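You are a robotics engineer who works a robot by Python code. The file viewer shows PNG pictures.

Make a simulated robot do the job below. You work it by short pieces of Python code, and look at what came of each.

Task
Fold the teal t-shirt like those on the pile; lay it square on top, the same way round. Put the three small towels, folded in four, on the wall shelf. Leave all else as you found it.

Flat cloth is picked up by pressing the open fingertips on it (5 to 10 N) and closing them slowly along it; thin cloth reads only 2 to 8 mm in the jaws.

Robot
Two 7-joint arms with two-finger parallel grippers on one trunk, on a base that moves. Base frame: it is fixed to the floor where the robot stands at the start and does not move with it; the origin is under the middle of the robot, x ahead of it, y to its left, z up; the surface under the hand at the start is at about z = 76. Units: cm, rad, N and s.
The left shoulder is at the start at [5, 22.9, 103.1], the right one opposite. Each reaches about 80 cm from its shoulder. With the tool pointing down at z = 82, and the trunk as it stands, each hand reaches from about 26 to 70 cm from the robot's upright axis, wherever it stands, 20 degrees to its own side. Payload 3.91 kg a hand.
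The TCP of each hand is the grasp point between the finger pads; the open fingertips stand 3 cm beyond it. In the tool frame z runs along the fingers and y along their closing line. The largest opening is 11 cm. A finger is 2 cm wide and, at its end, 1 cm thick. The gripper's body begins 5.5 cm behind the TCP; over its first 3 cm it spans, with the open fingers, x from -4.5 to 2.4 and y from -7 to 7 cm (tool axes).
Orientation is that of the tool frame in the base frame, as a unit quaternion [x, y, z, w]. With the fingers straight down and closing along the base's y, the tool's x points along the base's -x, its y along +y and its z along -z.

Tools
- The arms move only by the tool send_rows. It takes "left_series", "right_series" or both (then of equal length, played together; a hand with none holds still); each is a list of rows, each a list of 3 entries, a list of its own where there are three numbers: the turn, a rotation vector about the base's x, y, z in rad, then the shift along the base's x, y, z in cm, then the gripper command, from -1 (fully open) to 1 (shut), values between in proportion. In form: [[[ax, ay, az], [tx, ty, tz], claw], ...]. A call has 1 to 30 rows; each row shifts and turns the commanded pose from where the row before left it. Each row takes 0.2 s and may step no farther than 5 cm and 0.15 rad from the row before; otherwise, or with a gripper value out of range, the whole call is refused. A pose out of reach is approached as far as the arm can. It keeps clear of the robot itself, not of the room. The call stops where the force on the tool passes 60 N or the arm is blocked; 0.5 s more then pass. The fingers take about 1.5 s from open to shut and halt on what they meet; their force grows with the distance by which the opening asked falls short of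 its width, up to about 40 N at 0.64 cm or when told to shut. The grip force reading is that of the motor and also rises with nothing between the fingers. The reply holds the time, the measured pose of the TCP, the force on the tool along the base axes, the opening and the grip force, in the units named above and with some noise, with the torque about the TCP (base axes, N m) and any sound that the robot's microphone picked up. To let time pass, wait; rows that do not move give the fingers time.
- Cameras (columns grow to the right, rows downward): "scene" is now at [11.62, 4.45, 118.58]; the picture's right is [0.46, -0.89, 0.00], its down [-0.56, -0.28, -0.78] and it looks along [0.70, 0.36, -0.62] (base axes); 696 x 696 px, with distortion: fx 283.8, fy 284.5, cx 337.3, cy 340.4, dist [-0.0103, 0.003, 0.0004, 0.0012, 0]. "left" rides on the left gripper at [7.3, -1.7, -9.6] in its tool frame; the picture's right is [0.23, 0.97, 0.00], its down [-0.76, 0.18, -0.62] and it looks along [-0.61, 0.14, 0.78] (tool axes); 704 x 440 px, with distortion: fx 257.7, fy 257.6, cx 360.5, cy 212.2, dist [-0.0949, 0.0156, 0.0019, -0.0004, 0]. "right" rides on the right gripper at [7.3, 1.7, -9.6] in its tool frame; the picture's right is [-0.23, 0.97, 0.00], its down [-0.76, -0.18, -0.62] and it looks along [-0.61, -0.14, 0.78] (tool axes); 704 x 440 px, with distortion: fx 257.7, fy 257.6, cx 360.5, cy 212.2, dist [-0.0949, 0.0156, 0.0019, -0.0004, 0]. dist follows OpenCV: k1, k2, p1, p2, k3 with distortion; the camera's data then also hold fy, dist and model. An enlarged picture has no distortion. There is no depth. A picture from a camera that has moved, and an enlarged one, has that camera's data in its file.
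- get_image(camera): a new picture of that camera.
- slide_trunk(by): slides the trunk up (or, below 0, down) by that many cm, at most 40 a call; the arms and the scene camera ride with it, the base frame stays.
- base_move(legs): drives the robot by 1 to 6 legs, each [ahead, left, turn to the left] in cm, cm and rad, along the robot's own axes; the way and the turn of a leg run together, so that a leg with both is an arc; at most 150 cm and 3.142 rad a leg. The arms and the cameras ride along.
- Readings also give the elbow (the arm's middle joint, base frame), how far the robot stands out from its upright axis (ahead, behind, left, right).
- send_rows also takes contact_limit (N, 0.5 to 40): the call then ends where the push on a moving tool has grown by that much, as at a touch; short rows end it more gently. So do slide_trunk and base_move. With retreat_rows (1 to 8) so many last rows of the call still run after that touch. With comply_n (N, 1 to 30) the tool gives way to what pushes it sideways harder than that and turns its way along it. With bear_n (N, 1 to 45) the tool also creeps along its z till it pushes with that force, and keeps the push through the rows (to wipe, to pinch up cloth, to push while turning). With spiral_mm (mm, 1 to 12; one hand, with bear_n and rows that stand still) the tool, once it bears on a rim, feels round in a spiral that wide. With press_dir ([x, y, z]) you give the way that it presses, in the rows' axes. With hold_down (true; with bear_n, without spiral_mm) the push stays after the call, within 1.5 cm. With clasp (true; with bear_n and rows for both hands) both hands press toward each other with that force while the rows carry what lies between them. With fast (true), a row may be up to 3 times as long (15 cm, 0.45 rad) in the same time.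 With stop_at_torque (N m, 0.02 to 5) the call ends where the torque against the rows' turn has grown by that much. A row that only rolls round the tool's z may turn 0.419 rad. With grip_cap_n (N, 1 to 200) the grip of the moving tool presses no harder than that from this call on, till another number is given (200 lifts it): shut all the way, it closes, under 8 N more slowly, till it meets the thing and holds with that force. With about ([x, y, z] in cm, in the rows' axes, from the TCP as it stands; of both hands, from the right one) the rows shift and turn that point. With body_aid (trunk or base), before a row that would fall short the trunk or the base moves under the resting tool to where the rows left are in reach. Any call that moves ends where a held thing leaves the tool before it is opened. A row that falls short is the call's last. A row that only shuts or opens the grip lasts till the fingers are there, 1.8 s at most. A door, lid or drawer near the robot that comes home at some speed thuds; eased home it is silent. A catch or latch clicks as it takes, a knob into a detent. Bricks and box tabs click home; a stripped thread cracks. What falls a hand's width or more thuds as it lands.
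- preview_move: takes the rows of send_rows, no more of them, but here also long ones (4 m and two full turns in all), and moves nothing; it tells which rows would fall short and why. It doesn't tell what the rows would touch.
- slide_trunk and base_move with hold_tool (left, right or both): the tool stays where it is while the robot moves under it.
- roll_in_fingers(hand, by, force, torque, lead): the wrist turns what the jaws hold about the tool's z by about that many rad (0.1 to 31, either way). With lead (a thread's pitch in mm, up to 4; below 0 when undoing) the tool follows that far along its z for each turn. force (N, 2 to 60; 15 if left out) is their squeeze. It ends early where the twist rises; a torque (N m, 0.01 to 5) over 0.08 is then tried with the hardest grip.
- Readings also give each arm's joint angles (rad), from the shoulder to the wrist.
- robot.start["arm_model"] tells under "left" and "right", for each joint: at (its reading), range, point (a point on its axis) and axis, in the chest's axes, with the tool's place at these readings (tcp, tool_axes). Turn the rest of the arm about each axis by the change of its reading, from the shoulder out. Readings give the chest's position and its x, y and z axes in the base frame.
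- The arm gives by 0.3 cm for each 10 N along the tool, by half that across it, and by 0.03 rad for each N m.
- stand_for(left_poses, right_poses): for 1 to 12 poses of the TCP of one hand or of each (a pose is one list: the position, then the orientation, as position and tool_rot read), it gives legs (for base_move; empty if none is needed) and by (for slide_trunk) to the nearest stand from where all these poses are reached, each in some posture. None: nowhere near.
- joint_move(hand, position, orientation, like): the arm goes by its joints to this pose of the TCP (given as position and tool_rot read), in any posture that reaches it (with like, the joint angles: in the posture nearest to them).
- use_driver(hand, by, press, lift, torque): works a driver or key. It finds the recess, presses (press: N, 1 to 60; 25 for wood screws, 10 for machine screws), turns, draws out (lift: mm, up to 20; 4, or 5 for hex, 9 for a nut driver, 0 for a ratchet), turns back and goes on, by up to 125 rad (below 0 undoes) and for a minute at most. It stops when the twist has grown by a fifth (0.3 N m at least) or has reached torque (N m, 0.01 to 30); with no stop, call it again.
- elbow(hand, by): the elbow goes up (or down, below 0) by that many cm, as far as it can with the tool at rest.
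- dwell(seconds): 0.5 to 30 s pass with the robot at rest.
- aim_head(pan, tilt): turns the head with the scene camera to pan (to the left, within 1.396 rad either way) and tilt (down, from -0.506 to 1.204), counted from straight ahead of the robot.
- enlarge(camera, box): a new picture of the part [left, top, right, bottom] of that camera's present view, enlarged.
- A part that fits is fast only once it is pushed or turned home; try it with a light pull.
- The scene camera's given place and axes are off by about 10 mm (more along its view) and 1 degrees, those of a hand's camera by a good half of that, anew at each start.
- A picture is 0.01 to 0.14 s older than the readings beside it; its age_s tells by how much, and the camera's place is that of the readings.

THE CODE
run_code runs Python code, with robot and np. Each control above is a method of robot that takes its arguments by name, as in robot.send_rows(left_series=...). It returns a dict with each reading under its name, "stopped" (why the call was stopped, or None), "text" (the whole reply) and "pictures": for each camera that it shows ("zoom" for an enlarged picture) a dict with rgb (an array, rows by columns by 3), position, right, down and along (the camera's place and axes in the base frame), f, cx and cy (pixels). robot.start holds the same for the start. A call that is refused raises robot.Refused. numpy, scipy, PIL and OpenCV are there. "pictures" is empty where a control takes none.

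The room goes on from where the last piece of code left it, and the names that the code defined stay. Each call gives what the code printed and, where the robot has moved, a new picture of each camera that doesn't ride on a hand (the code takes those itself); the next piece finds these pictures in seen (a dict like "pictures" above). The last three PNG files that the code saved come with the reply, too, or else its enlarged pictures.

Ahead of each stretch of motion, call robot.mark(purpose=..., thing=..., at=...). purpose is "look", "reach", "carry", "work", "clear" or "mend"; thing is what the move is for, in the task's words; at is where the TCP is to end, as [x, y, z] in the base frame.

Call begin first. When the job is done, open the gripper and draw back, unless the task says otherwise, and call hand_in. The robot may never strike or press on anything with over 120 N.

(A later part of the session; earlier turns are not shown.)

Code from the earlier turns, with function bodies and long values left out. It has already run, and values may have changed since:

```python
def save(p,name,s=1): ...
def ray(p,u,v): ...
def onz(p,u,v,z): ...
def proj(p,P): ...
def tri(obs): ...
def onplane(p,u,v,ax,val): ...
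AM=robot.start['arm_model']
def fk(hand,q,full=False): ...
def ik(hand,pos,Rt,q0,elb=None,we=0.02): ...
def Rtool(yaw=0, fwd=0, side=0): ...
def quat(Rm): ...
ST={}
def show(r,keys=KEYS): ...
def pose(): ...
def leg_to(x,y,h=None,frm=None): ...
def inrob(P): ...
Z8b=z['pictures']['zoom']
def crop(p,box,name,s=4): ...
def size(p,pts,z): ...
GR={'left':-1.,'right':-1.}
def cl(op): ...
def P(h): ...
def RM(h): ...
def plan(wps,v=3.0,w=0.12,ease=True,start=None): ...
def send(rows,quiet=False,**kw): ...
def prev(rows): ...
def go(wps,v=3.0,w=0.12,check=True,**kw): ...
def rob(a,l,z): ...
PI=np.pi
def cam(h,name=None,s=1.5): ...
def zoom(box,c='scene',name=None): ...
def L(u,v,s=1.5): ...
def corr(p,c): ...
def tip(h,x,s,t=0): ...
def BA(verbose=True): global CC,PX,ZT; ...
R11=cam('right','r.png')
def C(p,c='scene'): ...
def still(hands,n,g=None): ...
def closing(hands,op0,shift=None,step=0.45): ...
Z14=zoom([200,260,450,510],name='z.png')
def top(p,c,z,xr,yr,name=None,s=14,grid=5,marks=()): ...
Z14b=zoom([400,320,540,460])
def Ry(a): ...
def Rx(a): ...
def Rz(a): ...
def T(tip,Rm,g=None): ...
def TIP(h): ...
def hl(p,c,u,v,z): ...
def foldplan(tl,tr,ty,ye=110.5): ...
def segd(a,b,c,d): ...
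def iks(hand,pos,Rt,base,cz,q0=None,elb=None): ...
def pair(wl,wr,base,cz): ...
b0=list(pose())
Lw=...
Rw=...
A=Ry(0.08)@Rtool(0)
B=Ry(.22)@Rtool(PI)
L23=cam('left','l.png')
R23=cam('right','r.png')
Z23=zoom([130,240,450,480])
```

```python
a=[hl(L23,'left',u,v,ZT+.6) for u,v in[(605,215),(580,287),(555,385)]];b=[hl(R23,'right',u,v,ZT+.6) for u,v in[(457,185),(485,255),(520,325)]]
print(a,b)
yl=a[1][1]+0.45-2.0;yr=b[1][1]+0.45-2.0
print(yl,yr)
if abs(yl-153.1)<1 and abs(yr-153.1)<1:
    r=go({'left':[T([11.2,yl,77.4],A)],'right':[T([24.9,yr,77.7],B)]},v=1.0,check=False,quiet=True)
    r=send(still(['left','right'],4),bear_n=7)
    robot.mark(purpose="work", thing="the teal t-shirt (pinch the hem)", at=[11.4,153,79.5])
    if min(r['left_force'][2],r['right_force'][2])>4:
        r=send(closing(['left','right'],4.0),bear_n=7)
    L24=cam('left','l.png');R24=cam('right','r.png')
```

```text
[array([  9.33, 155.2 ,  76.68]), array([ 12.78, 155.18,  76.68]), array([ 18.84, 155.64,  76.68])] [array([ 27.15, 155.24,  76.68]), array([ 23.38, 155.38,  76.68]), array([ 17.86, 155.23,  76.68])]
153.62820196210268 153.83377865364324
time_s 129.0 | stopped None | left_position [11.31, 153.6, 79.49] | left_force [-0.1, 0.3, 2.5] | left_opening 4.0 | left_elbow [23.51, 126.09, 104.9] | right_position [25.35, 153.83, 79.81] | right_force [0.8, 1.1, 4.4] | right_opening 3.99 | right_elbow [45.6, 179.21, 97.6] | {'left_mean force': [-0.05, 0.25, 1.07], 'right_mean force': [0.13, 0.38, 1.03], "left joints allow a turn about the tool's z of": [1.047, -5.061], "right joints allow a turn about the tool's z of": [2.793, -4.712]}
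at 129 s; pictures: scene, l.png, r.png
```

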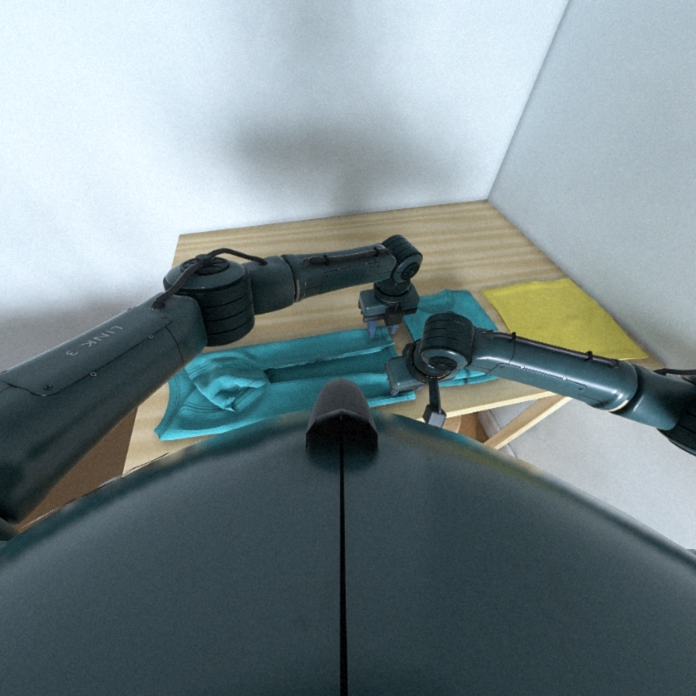

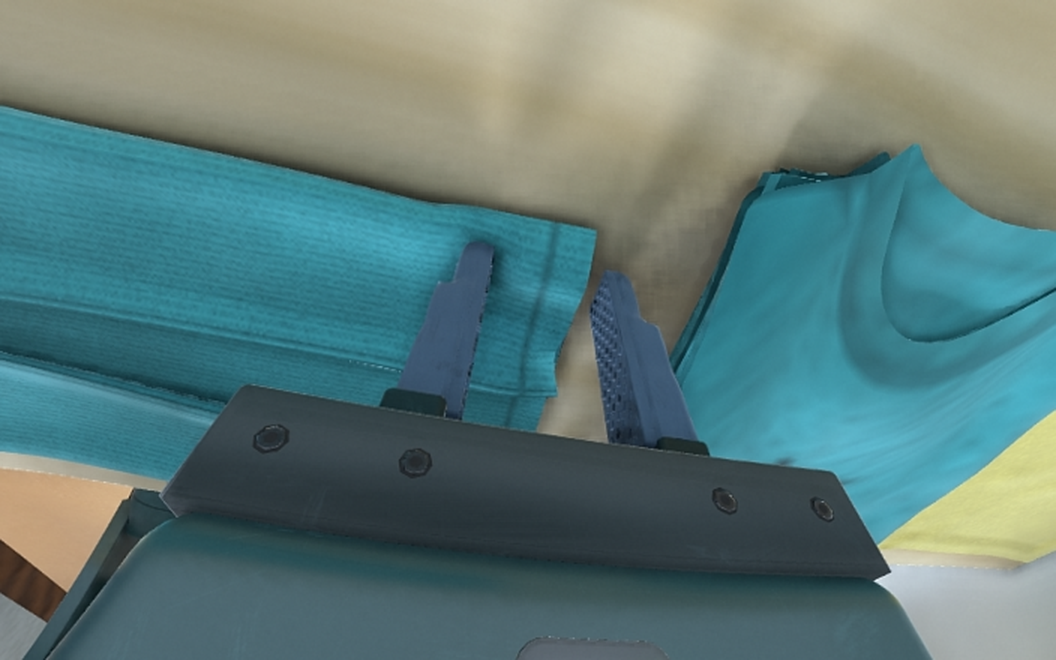

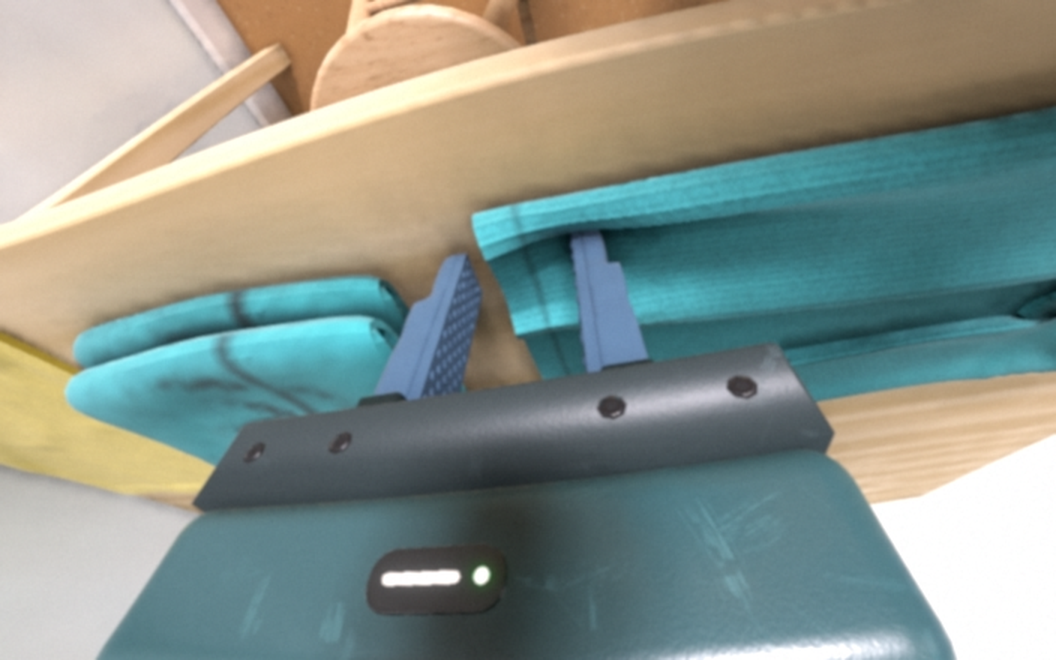

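```python
def pinch(hands,op0,n=7,pre=3,shift=None,step=0.45):
    c=closing(hands,op0,shift,step)
    return send({h:[[[0,0,0],[0,0,0],GR[h]]]*pre+c[h] for h in hands},bear_n=n)
r=pinch(['left','right'],4.0)
L24=cam('left','l.png');R24=cam('right','r.png')
```

```text
time_s 142.6 | stopped None | left_position [11.22, 153.56, 79.46] | left_force [0.3, -1.9, 7.5] | left_opening 0.7 | left_elbow [23.51, 126.21, 104.79] | right_position [25.24, 153.84, 79.78] | right_force [-0.8, 1.8, 5.0] | right_opening 0.31 | right_elbow [45.71, 179.21, 97.59] | {'left_mean force': [0.06, -1.44, 6.89], 'right_mean force': [0.24, 0.29, 7.02], "left joints allow a turn about the tool's z of": [1.047, -5.061], "right joints allow a turn about the tool's z of": [2.793, -4.712]}
at 143 s; pictures: scene, l.png, r.png
```

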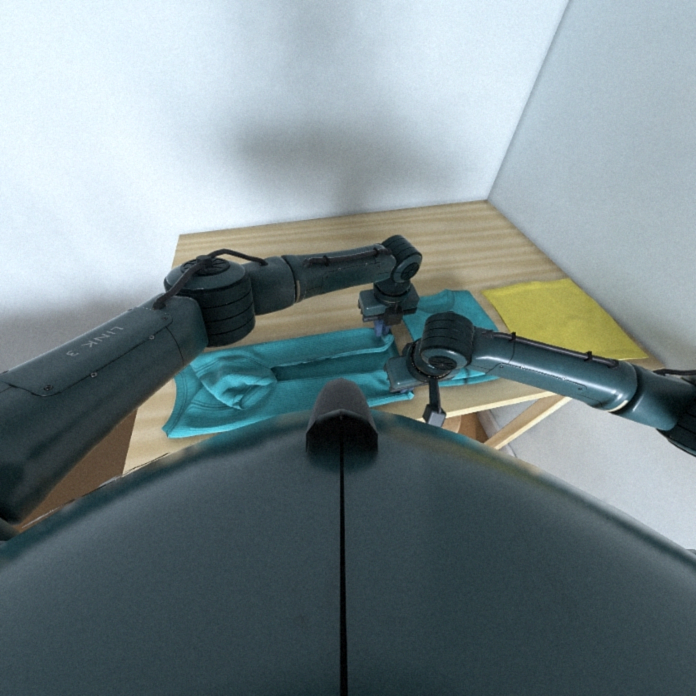

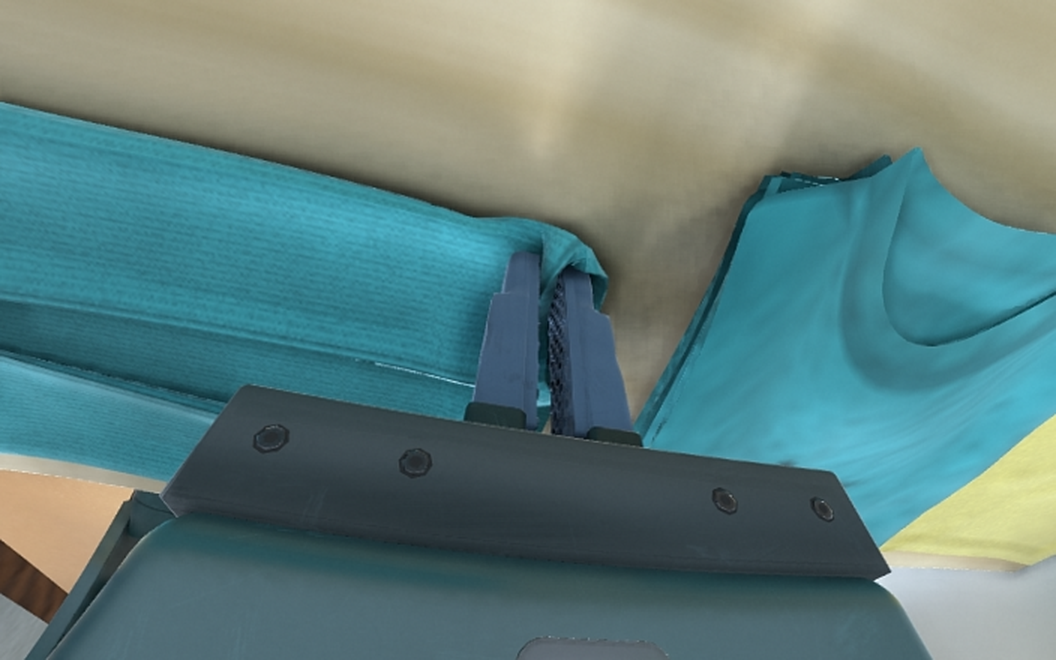

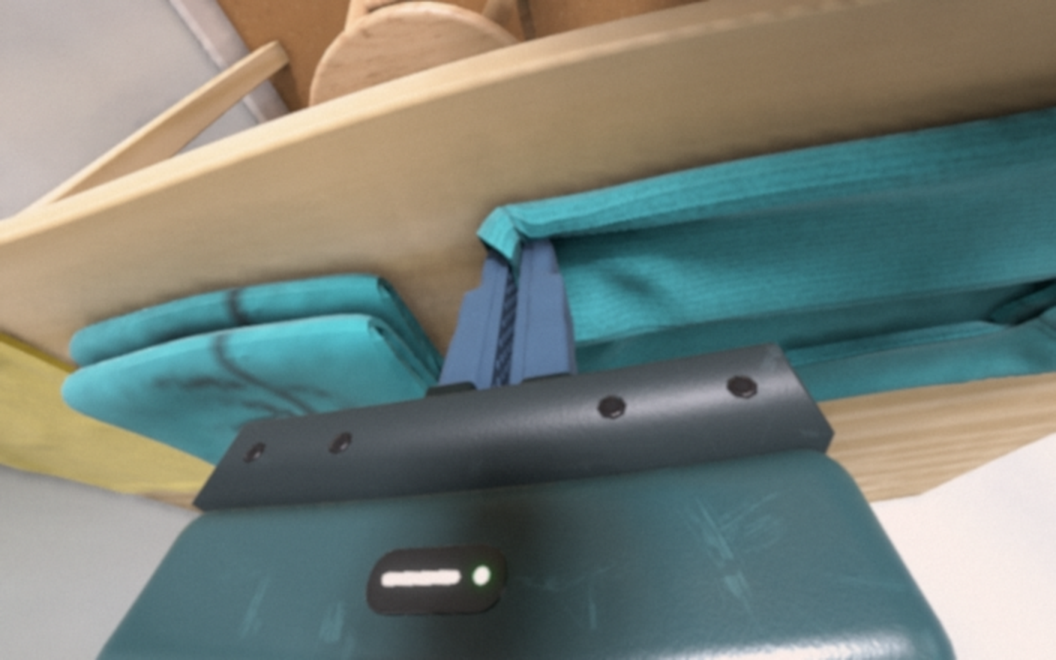

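```python
A=Ry(0.1)@Rtool(0);B=Ry(.3)@Rtool(PI)
robot.mark(purpose="work", thing="the teal t-shirt (fold it in half)", at=[11.5,160,93])
r=go({'left':[T([11.1,154,81.5],Rx(.05)@A),T([11.1,158.5,86.5],Rx(.2)@A),T([11.1,161.5,90],Rx(.35)@A)],
      'right':[T([24.6,154.2,81.7],Rx(.05)@B),T([24.6,158.7,86.7],Rx(.2)@B),T([24.6,161.7,90.2],Rx(.35)@B)]},v=1.3)
L25=cam('left','l.png');R25=cam('right','r.png');Z25=zoom([130,220,490,480])
_=top(Z25,'scene',ZT+.7,(-5,35),(100,165),'t1.png',15)
```

```text
preview 14 rows: every row is in reach
time_s 145.9 | stopped None | left_position [11.42, 160.5, 92.44] | left_force [-0.1, 0.0, -0.3] | left_opening 0.56 | left_elbow [22.01, 125.31, 108.99] | right_position [25.54, 160.74, 92.59] | right_force [-0.5, 0.2, -0.3] | right_opening 0.31 | right_elbow [42.9, 181.9, 106.11] | {"left joints allow a turn about the tool's z of": [1.222, -4.887], "right joints allow a turn about the tool's z of": [1.92, -4.363]}
at 146 s; pictures: scene, l.png, r.png, t1.png
```

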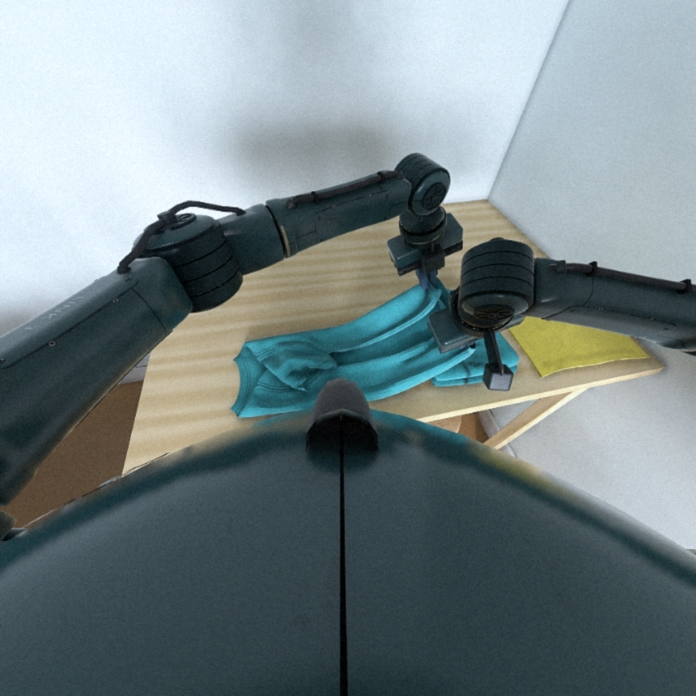

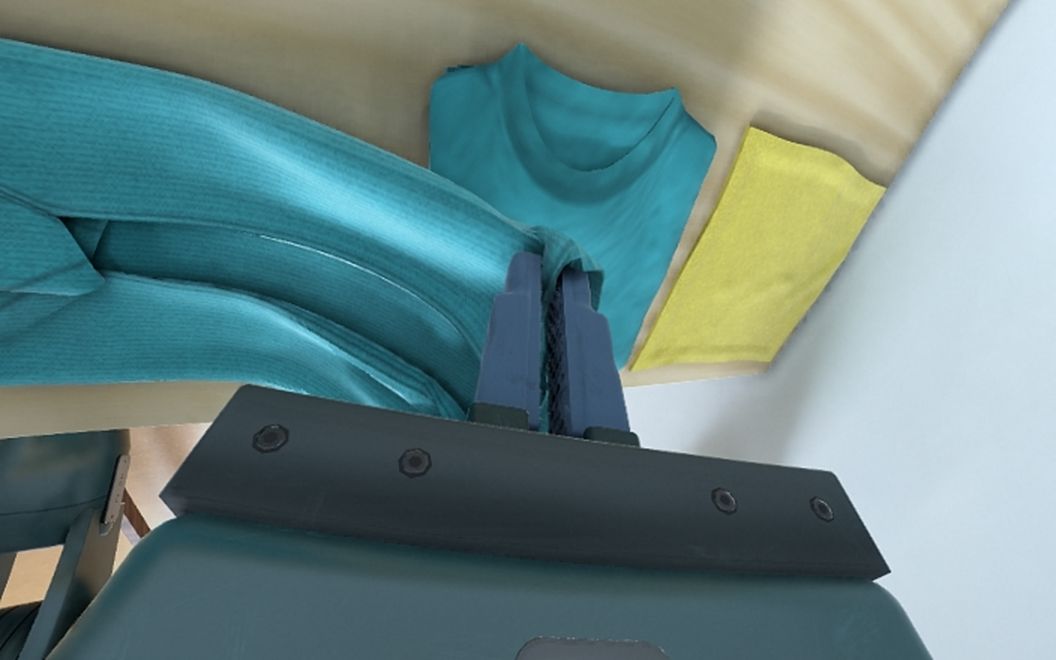

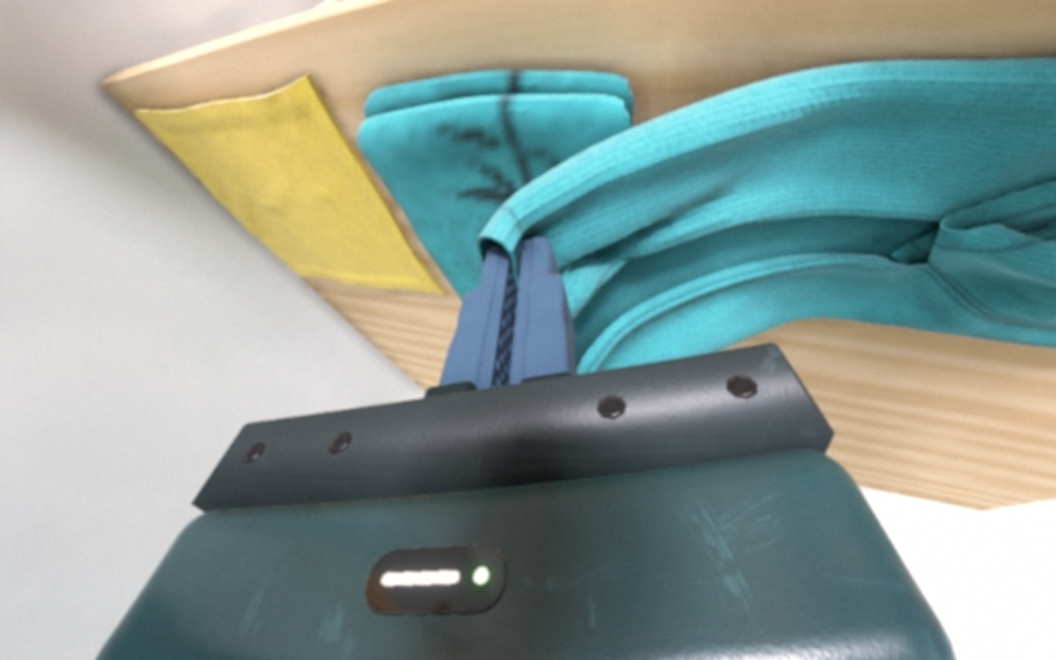

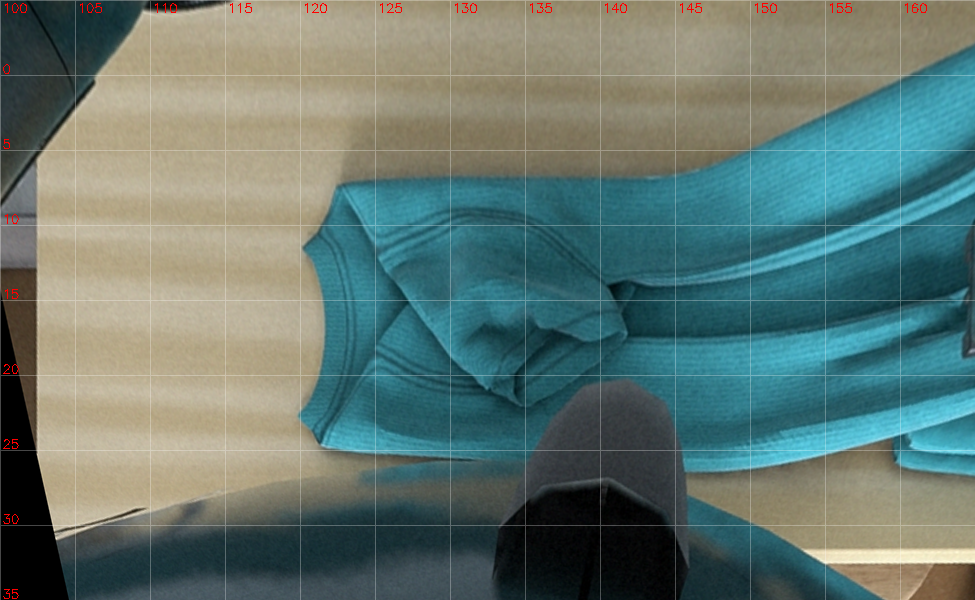

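```python
r=go({'left':[T([10.7,152.5,93.6],Rx(.4)@A),T([10.0,144.8,95.9],Rx(.4)@A)],
      'right':[T([24.5,152.7,93.8],Rx(.4)@B),T([23.9,144.8,96.1],Rx(.4)@B)]},v=1.6)
r=robot.base_move(legs=[leg_to(59.5,134.3,np.radians(182))],hold_tool='both');show(r)
def lay(ty):
    return plan({'left':[T([9.6,135,87.2],Rx((.4+ty)/2)@A),T([9.3,125.7,79.3],Rx(ty)@A)],
      'right':[T([23.5,134.8,87.4],Rx((.4+ty)/2)@B),T([23.1,125.3,79.4],Rx(ty)@B)]},v=1.5)
for ty in(.6,.5,.4): prev(lay(ty))
L26=cam('left','l.png');R26=cam('right','r.png')
```

```text
preview 13 rows: every row is in reach
time_s 149.5 | stopped None | left_position [10.32, 143.69, 98.67] | left_force [-0.4, 0.2, -0.2] | left_opening 0.56 | left_elbow [18.9, 107.59, 110.21] | right_position [24.72, 143.69, 98.67] | right_force [-0.2, 0.6, -0.3] | right_opening 0.31 | right_elbow [30.51, 165.89, 122.11] | {"left joints allow a turn about the tool's z of": [1.222, -5.061], "right joints allow a turn about the tool's z of": [1.396, -4.538]}
time_s 152.3 | stopped None | left_position [10.36, 143.81, 98.66] | left_tool_rot [-0.008, 0.979, 0.198, -0.049] | left_force [-0.3, 0.2, -0.2] | left_opening 0.56 | left_joint angles [1.447, 0.077, -1.339, 1.351, 1.445, -1.349, -1.915] | left_elbow [24.5, 109.49, 110.78] | right_position [24.76, 143.75, 98.68] | right_tool_rot [0.969, 0.028, -0.145, -0.199] | right_force [-0.1, 0.6, -0.2] | right_opening 0.31 | right_joint angles [1.852, 0.38, -1.777, 2.21, 1.529, -1.796, 1.763] | right_elbow [25.0, 165.42, 122.01] | robot x, y, heading [59.13, 134.28, -3.102] | stands out [58.0, 30.0, 30.0, 39.0] | chest position [59.57, 134.04, 114.2] | head pan, tilt [0.002, 0.901] | {}
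preview 19 rows: every row is in reach
preview 19 rows: every row is in reach
preview 19 rows: every row is in reach
at 152 s; pictures: scene, l.png, r.png
```

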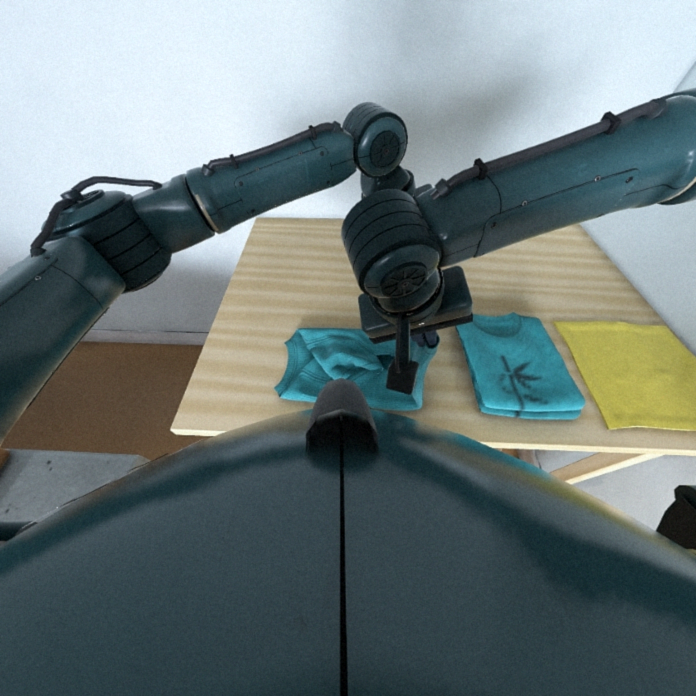

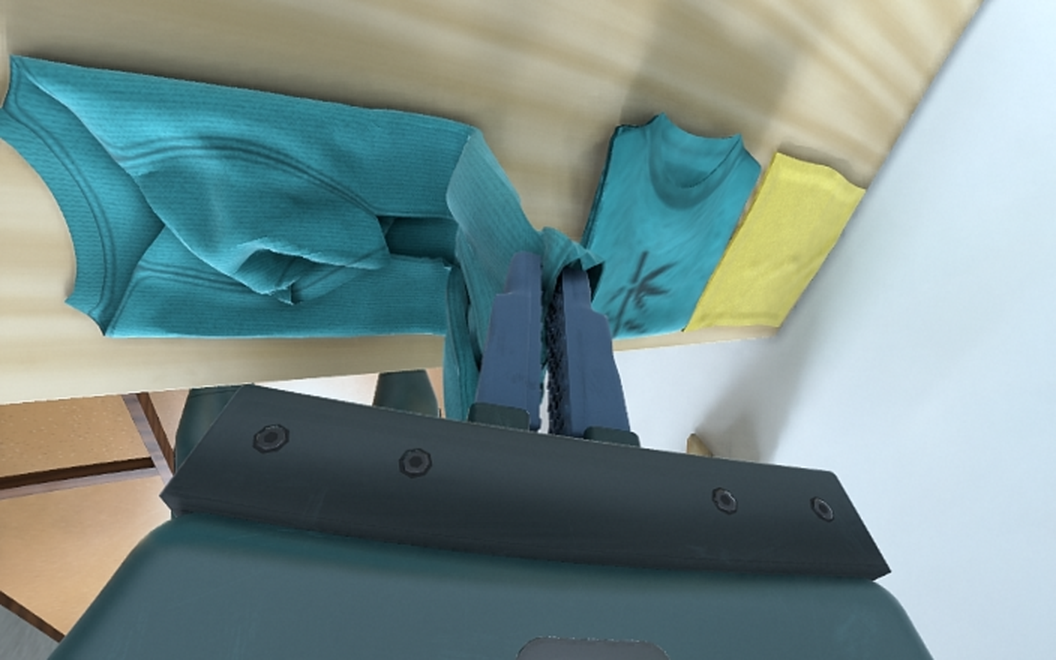

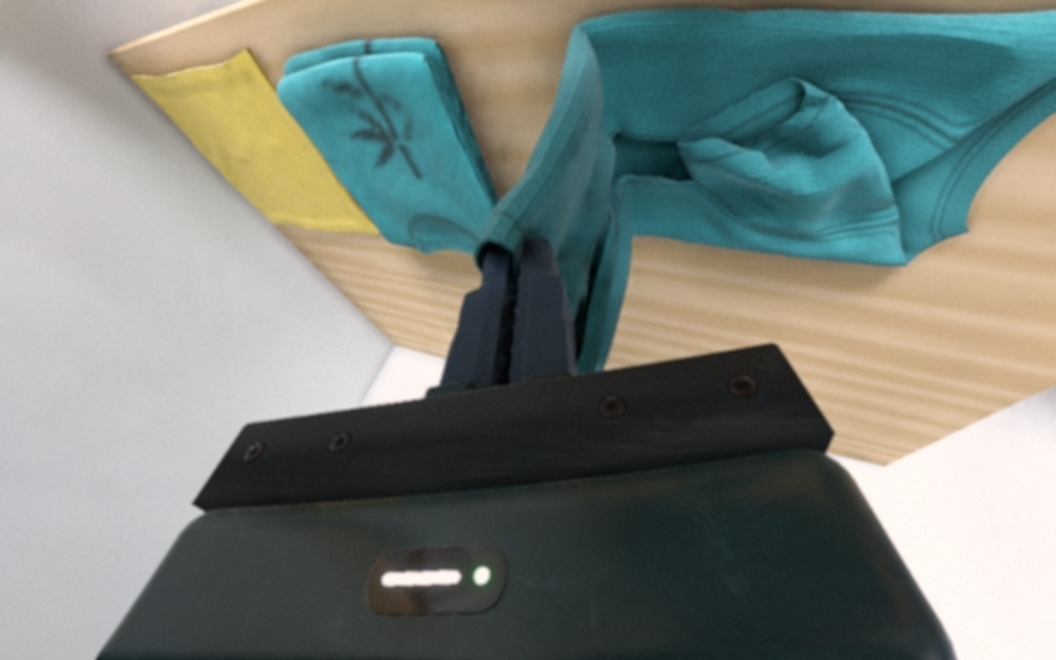

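```python
S26=seen['scene'];Z26=zoom([260,280,600,450])
print('collar tips',onz(C(S26),285,343,ZT+.5),onz(C(S26),274,388,ZT+.5),'bend',onz(C(S26),421,408,ZT+.5))
r=send(lay(.6))
L27=cam('left','l.png');R27=cam('right','r.png');Z27=zoom([220,250,480,450])
_=top(Z27,'scene',ZT+1,(0,35),(110,160),'t1.png',18)
```

```text
collar tips [ 11.37 120.19  76.58] [ 22.6  119.73  76.58] bend [ 25.55 148.5   76.58]
time_s 156.7 | stopped None | left_position [9.64, 124.01, 81.81] | left_force [-0.2, 0.3, 0.1] | left_opening 0.55 | left_elbow [33.48, 93.11, 101.19] | right_position [23.96, 123.74, 81.73] | right_force [-0.3, 0.5, -0.1] | right_opening 0.31 | right_elbow [27.59, 141.8, 106.7] | {"left joints allow a turn about the tool's z of": [0.524, -5.411], "right joints allow a turn about the tool's z of": [1.396, -4.538]}
at 158 s; pictures: scene, l.png, r.png, t1.png
```

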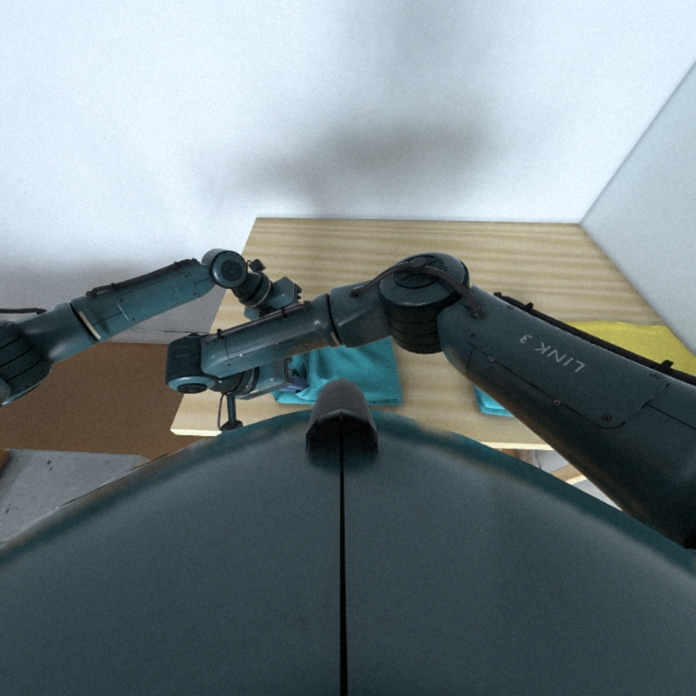

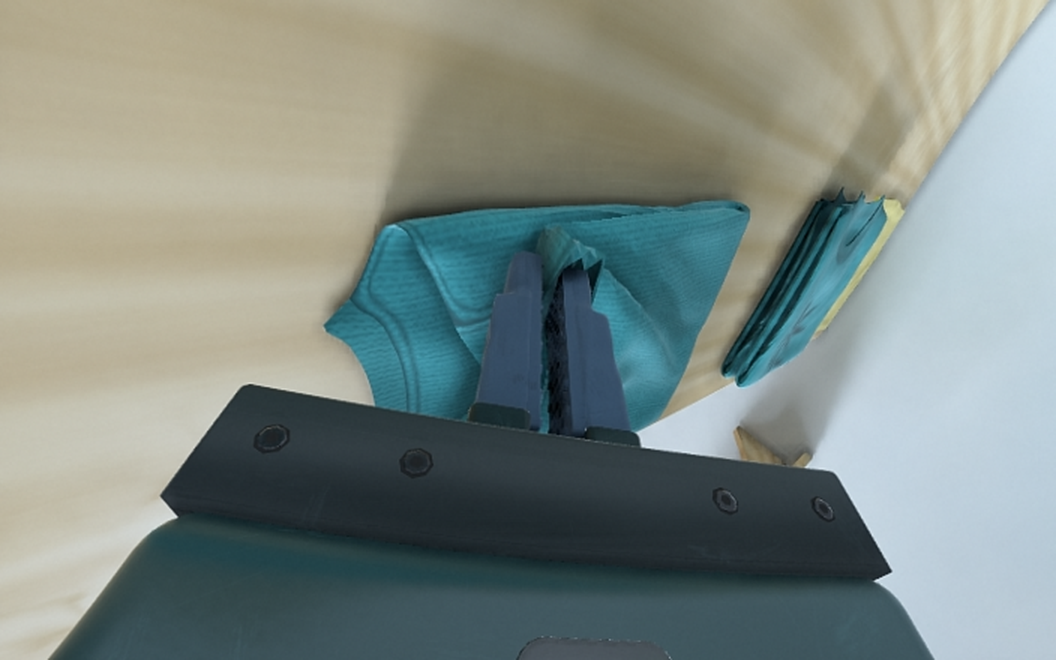

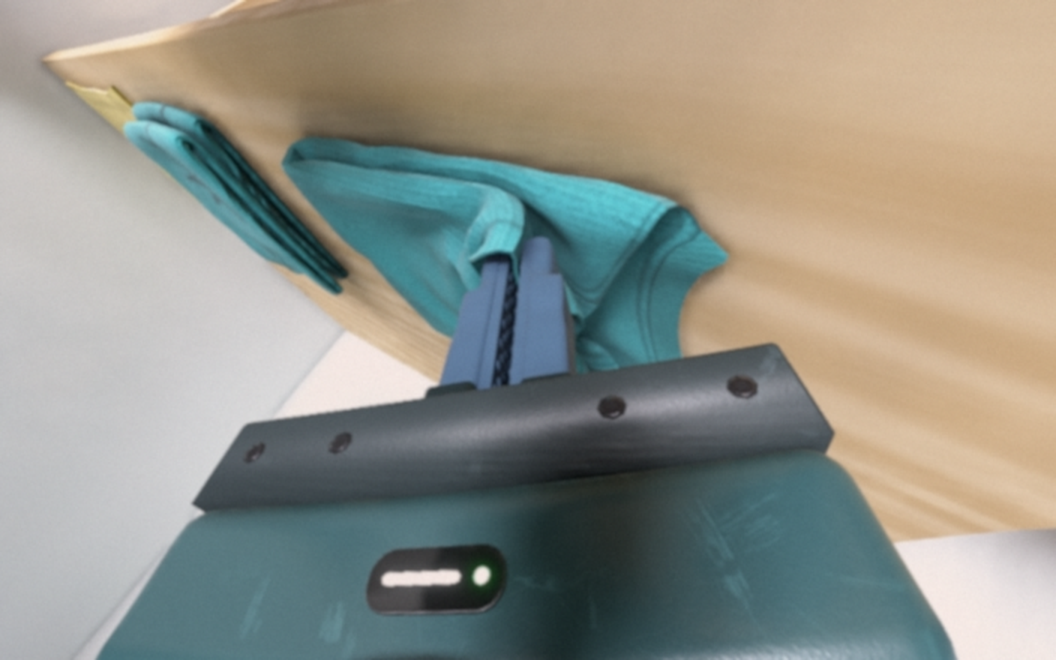

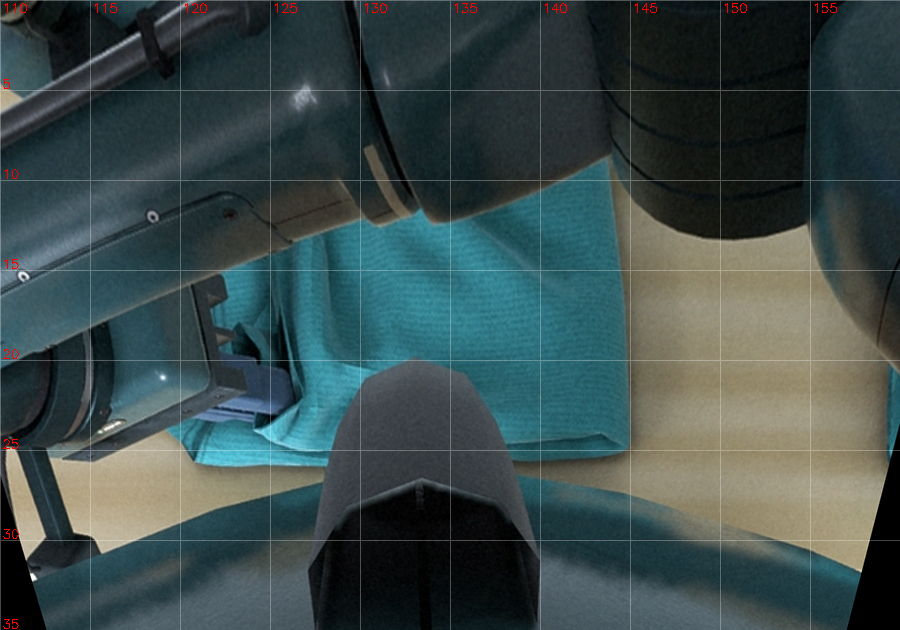

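```python
print('L',hl(L27,'left',324,327,ZT+.3),hl(L27,'left',385,226,ZT+.5),hl(L27,'left',750,210,ZT+.9),hl(L27,'left',662,417,ZT+.9))
print('R',hl(R27,'right',727,257,ZT+.3),hl(R27,'right',682,207,ZT+.5),hl(R27,'right',283,160,ZT+1.2),hl(R27,'right',450,335,ZT+1.2))
# the pile from several views
o=dict(tipL=[(C(Z14),652,220),(C(L23,'left'),*L(868,126)),(C(L25,'left'),*L(521,43)),(C(L26,'left'),*L(661,113)),(C(R11,'right'),*L(154,67))],
 tipR=[(C(Z14b),359,92),(C(L25,'left'),*L(677,88)),(C(L26,'left'),*L(739,134)),(C(Z8b),385,186)],
 shR=[(C(Z14b),462,122),(C(L25,'left'),*L(716,138)),(C(L26,'left'),*L(760,164)),(C(Z8b),460,197)],
 foldL=[(C(R23,'right'),*L(372,279)),(C(R24,'right'),*L(372,316)),(C(R25,'right'),*L(623,98)),(C(R26,'right'),*L(423,54)),(C(Z8b),196,418)],
 stem=[(C(R23,'right'),*L(241,296)),(C(R25,'right'),*L(508,95)),(C(R26,'right'),*L(355,58)),(C(Z8b),314,428)])
for k,v in o.items(): X,e=tri(v);print(k,X,np.round(e,2))
_=top(Z26,'scene',79.0,(-2,32),(152,186),'t1.png',24)
```

```text
L [ 12.31 118.71  76.38] [  8.47 120.73  76.58] [  7.22 145.05  76.98] [ 30.22 149.78  76.98]
R [ 22.73 118.68  76.38] [ 24.73 120.38  76.58] [ 23.54 146.31  77.28] [  3.58 141.73  77.28]
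tipL [  3.52 161.62  80.03] [0.34 0.36 0.45 0.52 0.28]
tipR [  3.08 172.37  79.38] [0.74 0.18 0.64 0.49]
shR [  5.13 176.87  79.77] [0.61 0.22 0.62 0.39]
foldL [ 25.06 159.76  78.41] [0.16 0.17 0.16 0.19 0.3 ]
stem [ 25.7 166.3  78.3] [0.1  0.23 0.13 0.27]
at 158 s; pictures: t1.png
```

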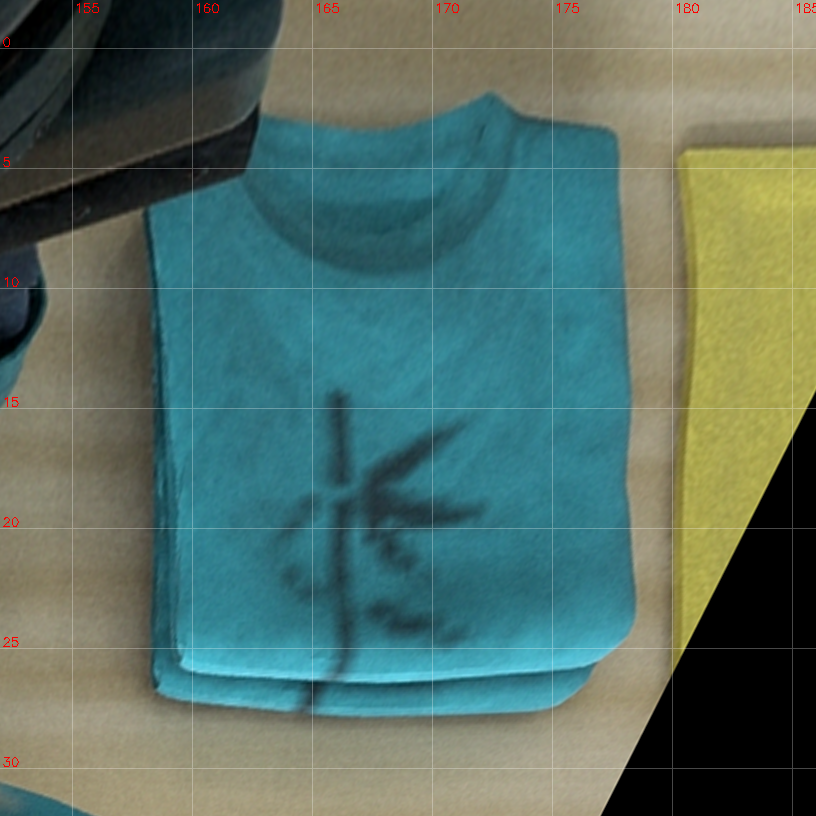

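```python
r=go({'left':[T([9.5,126.3,86.5],Rx(.5)@A),T([9.4,124.0,84],Rx(.45)@A),T([9.4,122.8,78.9],Rx(.42)@A)],
      'right':[T([23.4,126.0,86.5],Rx(.5)@B),T([23.4,123.4,84],Rx(.45)@B),T([23.4,122.1,79.0],Rx(.42)@B)]},v=1.3)
L28=cam('left','l.png');R28=cam('right','r.png');Z28=zoom([220,250,480,450])
_=top(Z28,'scene',ZT+1,(0,35),(110,160),'t1.png',18)
```

```text
preview 14 rows: every row is in reach
time_s 164.7 | stopped None | left_position [9.65, 121.55, 81.65] | left_force [0.0, 0.1, 0.3] | left_opening 0.55 | left_elbow [32.9, 93.0, 102.4] | right_position [24.35, 120.85, 81.67] | right_force [-0.3, 0.5, 0.1] | right_opening 0.31 | right_elbow [27.3, 141.71, 108.0] | {"left joints allow a turn about the tool's z of": [0.524, -5.411], "right joints allow a turn about the tool's z of": [1.396, -4.712]}
at 166 s; pictures: scene, l.png, r.png, t1.png
```

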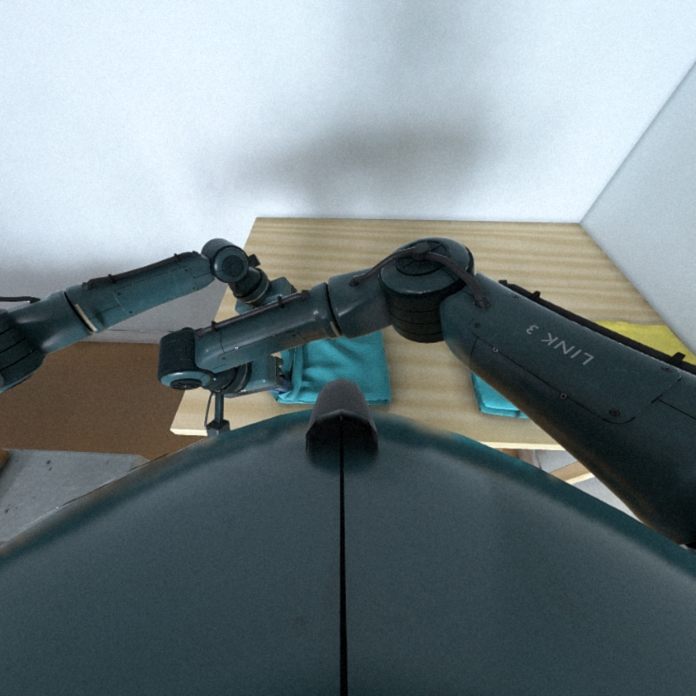

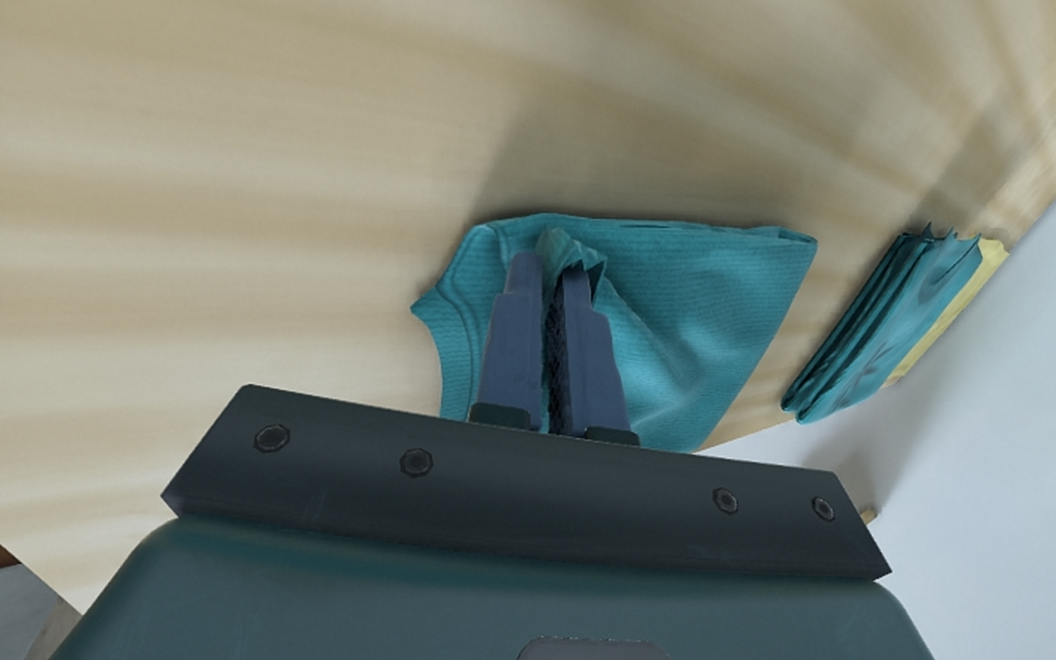

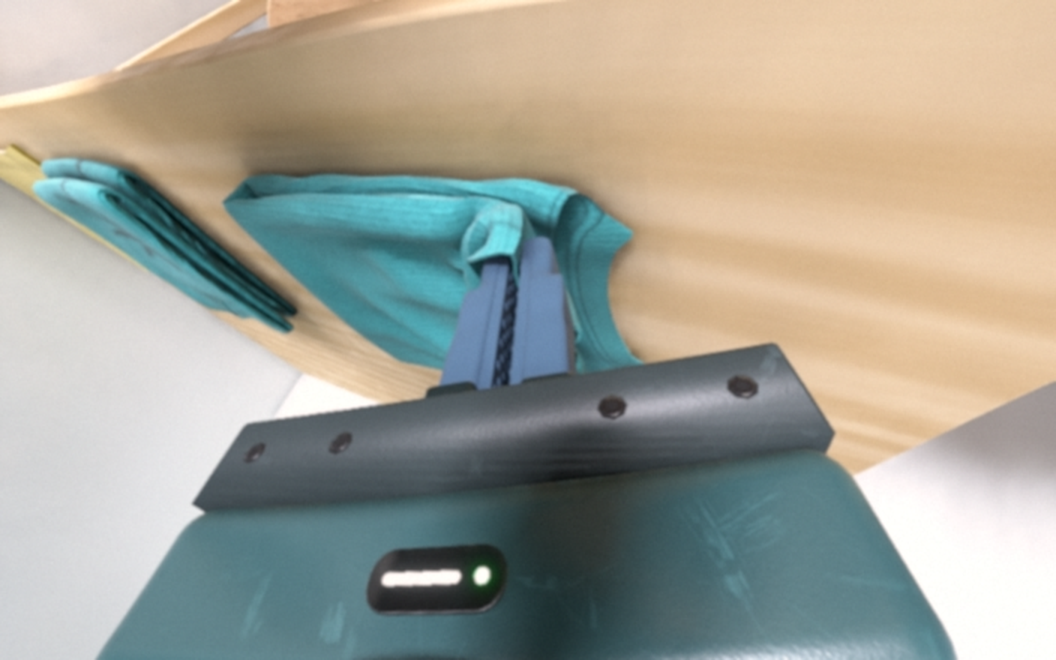

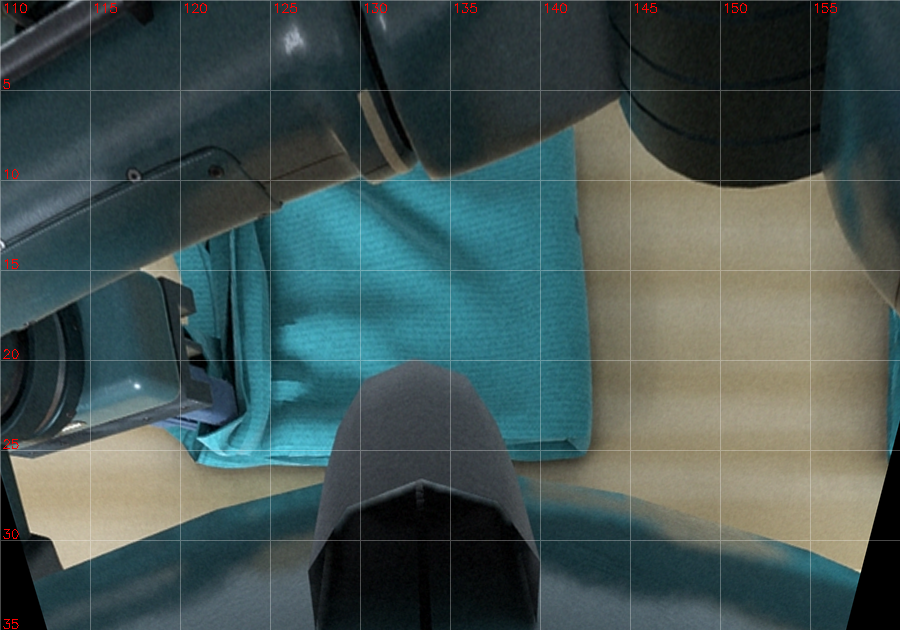

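```python
robot.mark(purpose="clear", thing="the teal t-shirt's hem", at=[9.5,120,86])
r=send(still(['left','right'],2,cl(2.6)),quiet=True)
A0=Ry(0.05)@Rtool(.06);B0=Ry(.15)@Rtool(PI+.06)
r=go({'left':[T([9.4,120.8,78.4],Rx(.25)@A),T([9.4,118.8,78.3],Rx(.1)@A),T([9.4,119,83],A,cl(3.4))],
      'right':[T([23.4,120.4,78.5],Rx(.25)@B),T([23.4,118.6,78.4],Rx(.1)@B),T([23.4,119,83],B,cl(3.4))]},v=[1,1,2],quiet=True)
robot.mark(purpose="reach", thing="the folded t-shirt's folded edge", at=[9.5,140.5,83.5])
r=go({'left':[T([9.3,130,84],A0,cl(4)),T([9.2,140.5,80.5],A0,cl(4))],'right':[T([23,131,84],B0,cl(4)),T([22.7,141.3,80.5],B0,cl(4))]},v=3)
L29=cam('left','l.png');R29=cam('right','r.png');Z29=zoom([220,250,480,450])
_=top(Z29,'scene',ZT+1,(0,35),(110,160),'t1.png',18)
```

```text
preview 7 rows: every row is in reach
preview 9 rows: every row is in reach
time_s 170.9 | stopped None | left_position [9.39, 140.46, 83.48] | left_force [-0.2, 0.2, 0.2] | left_opening 3.95 | left_elbow [25.8, 114.9, 105.51] | right_position [23.24, 141.26, 83.42] | right_force [-0.3, 0.3, 0.0] | right_opening 3.89 | right_elbow [26.11, 170.19, 110.23] | {"left joints allow a turn about the tool's z of": [1.047, -5.236], "right joints allow a turn about the tool's z of": [1.92, -4.887]}
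at 171 s; pictures: scene, l.png, r.png, t1.png
```

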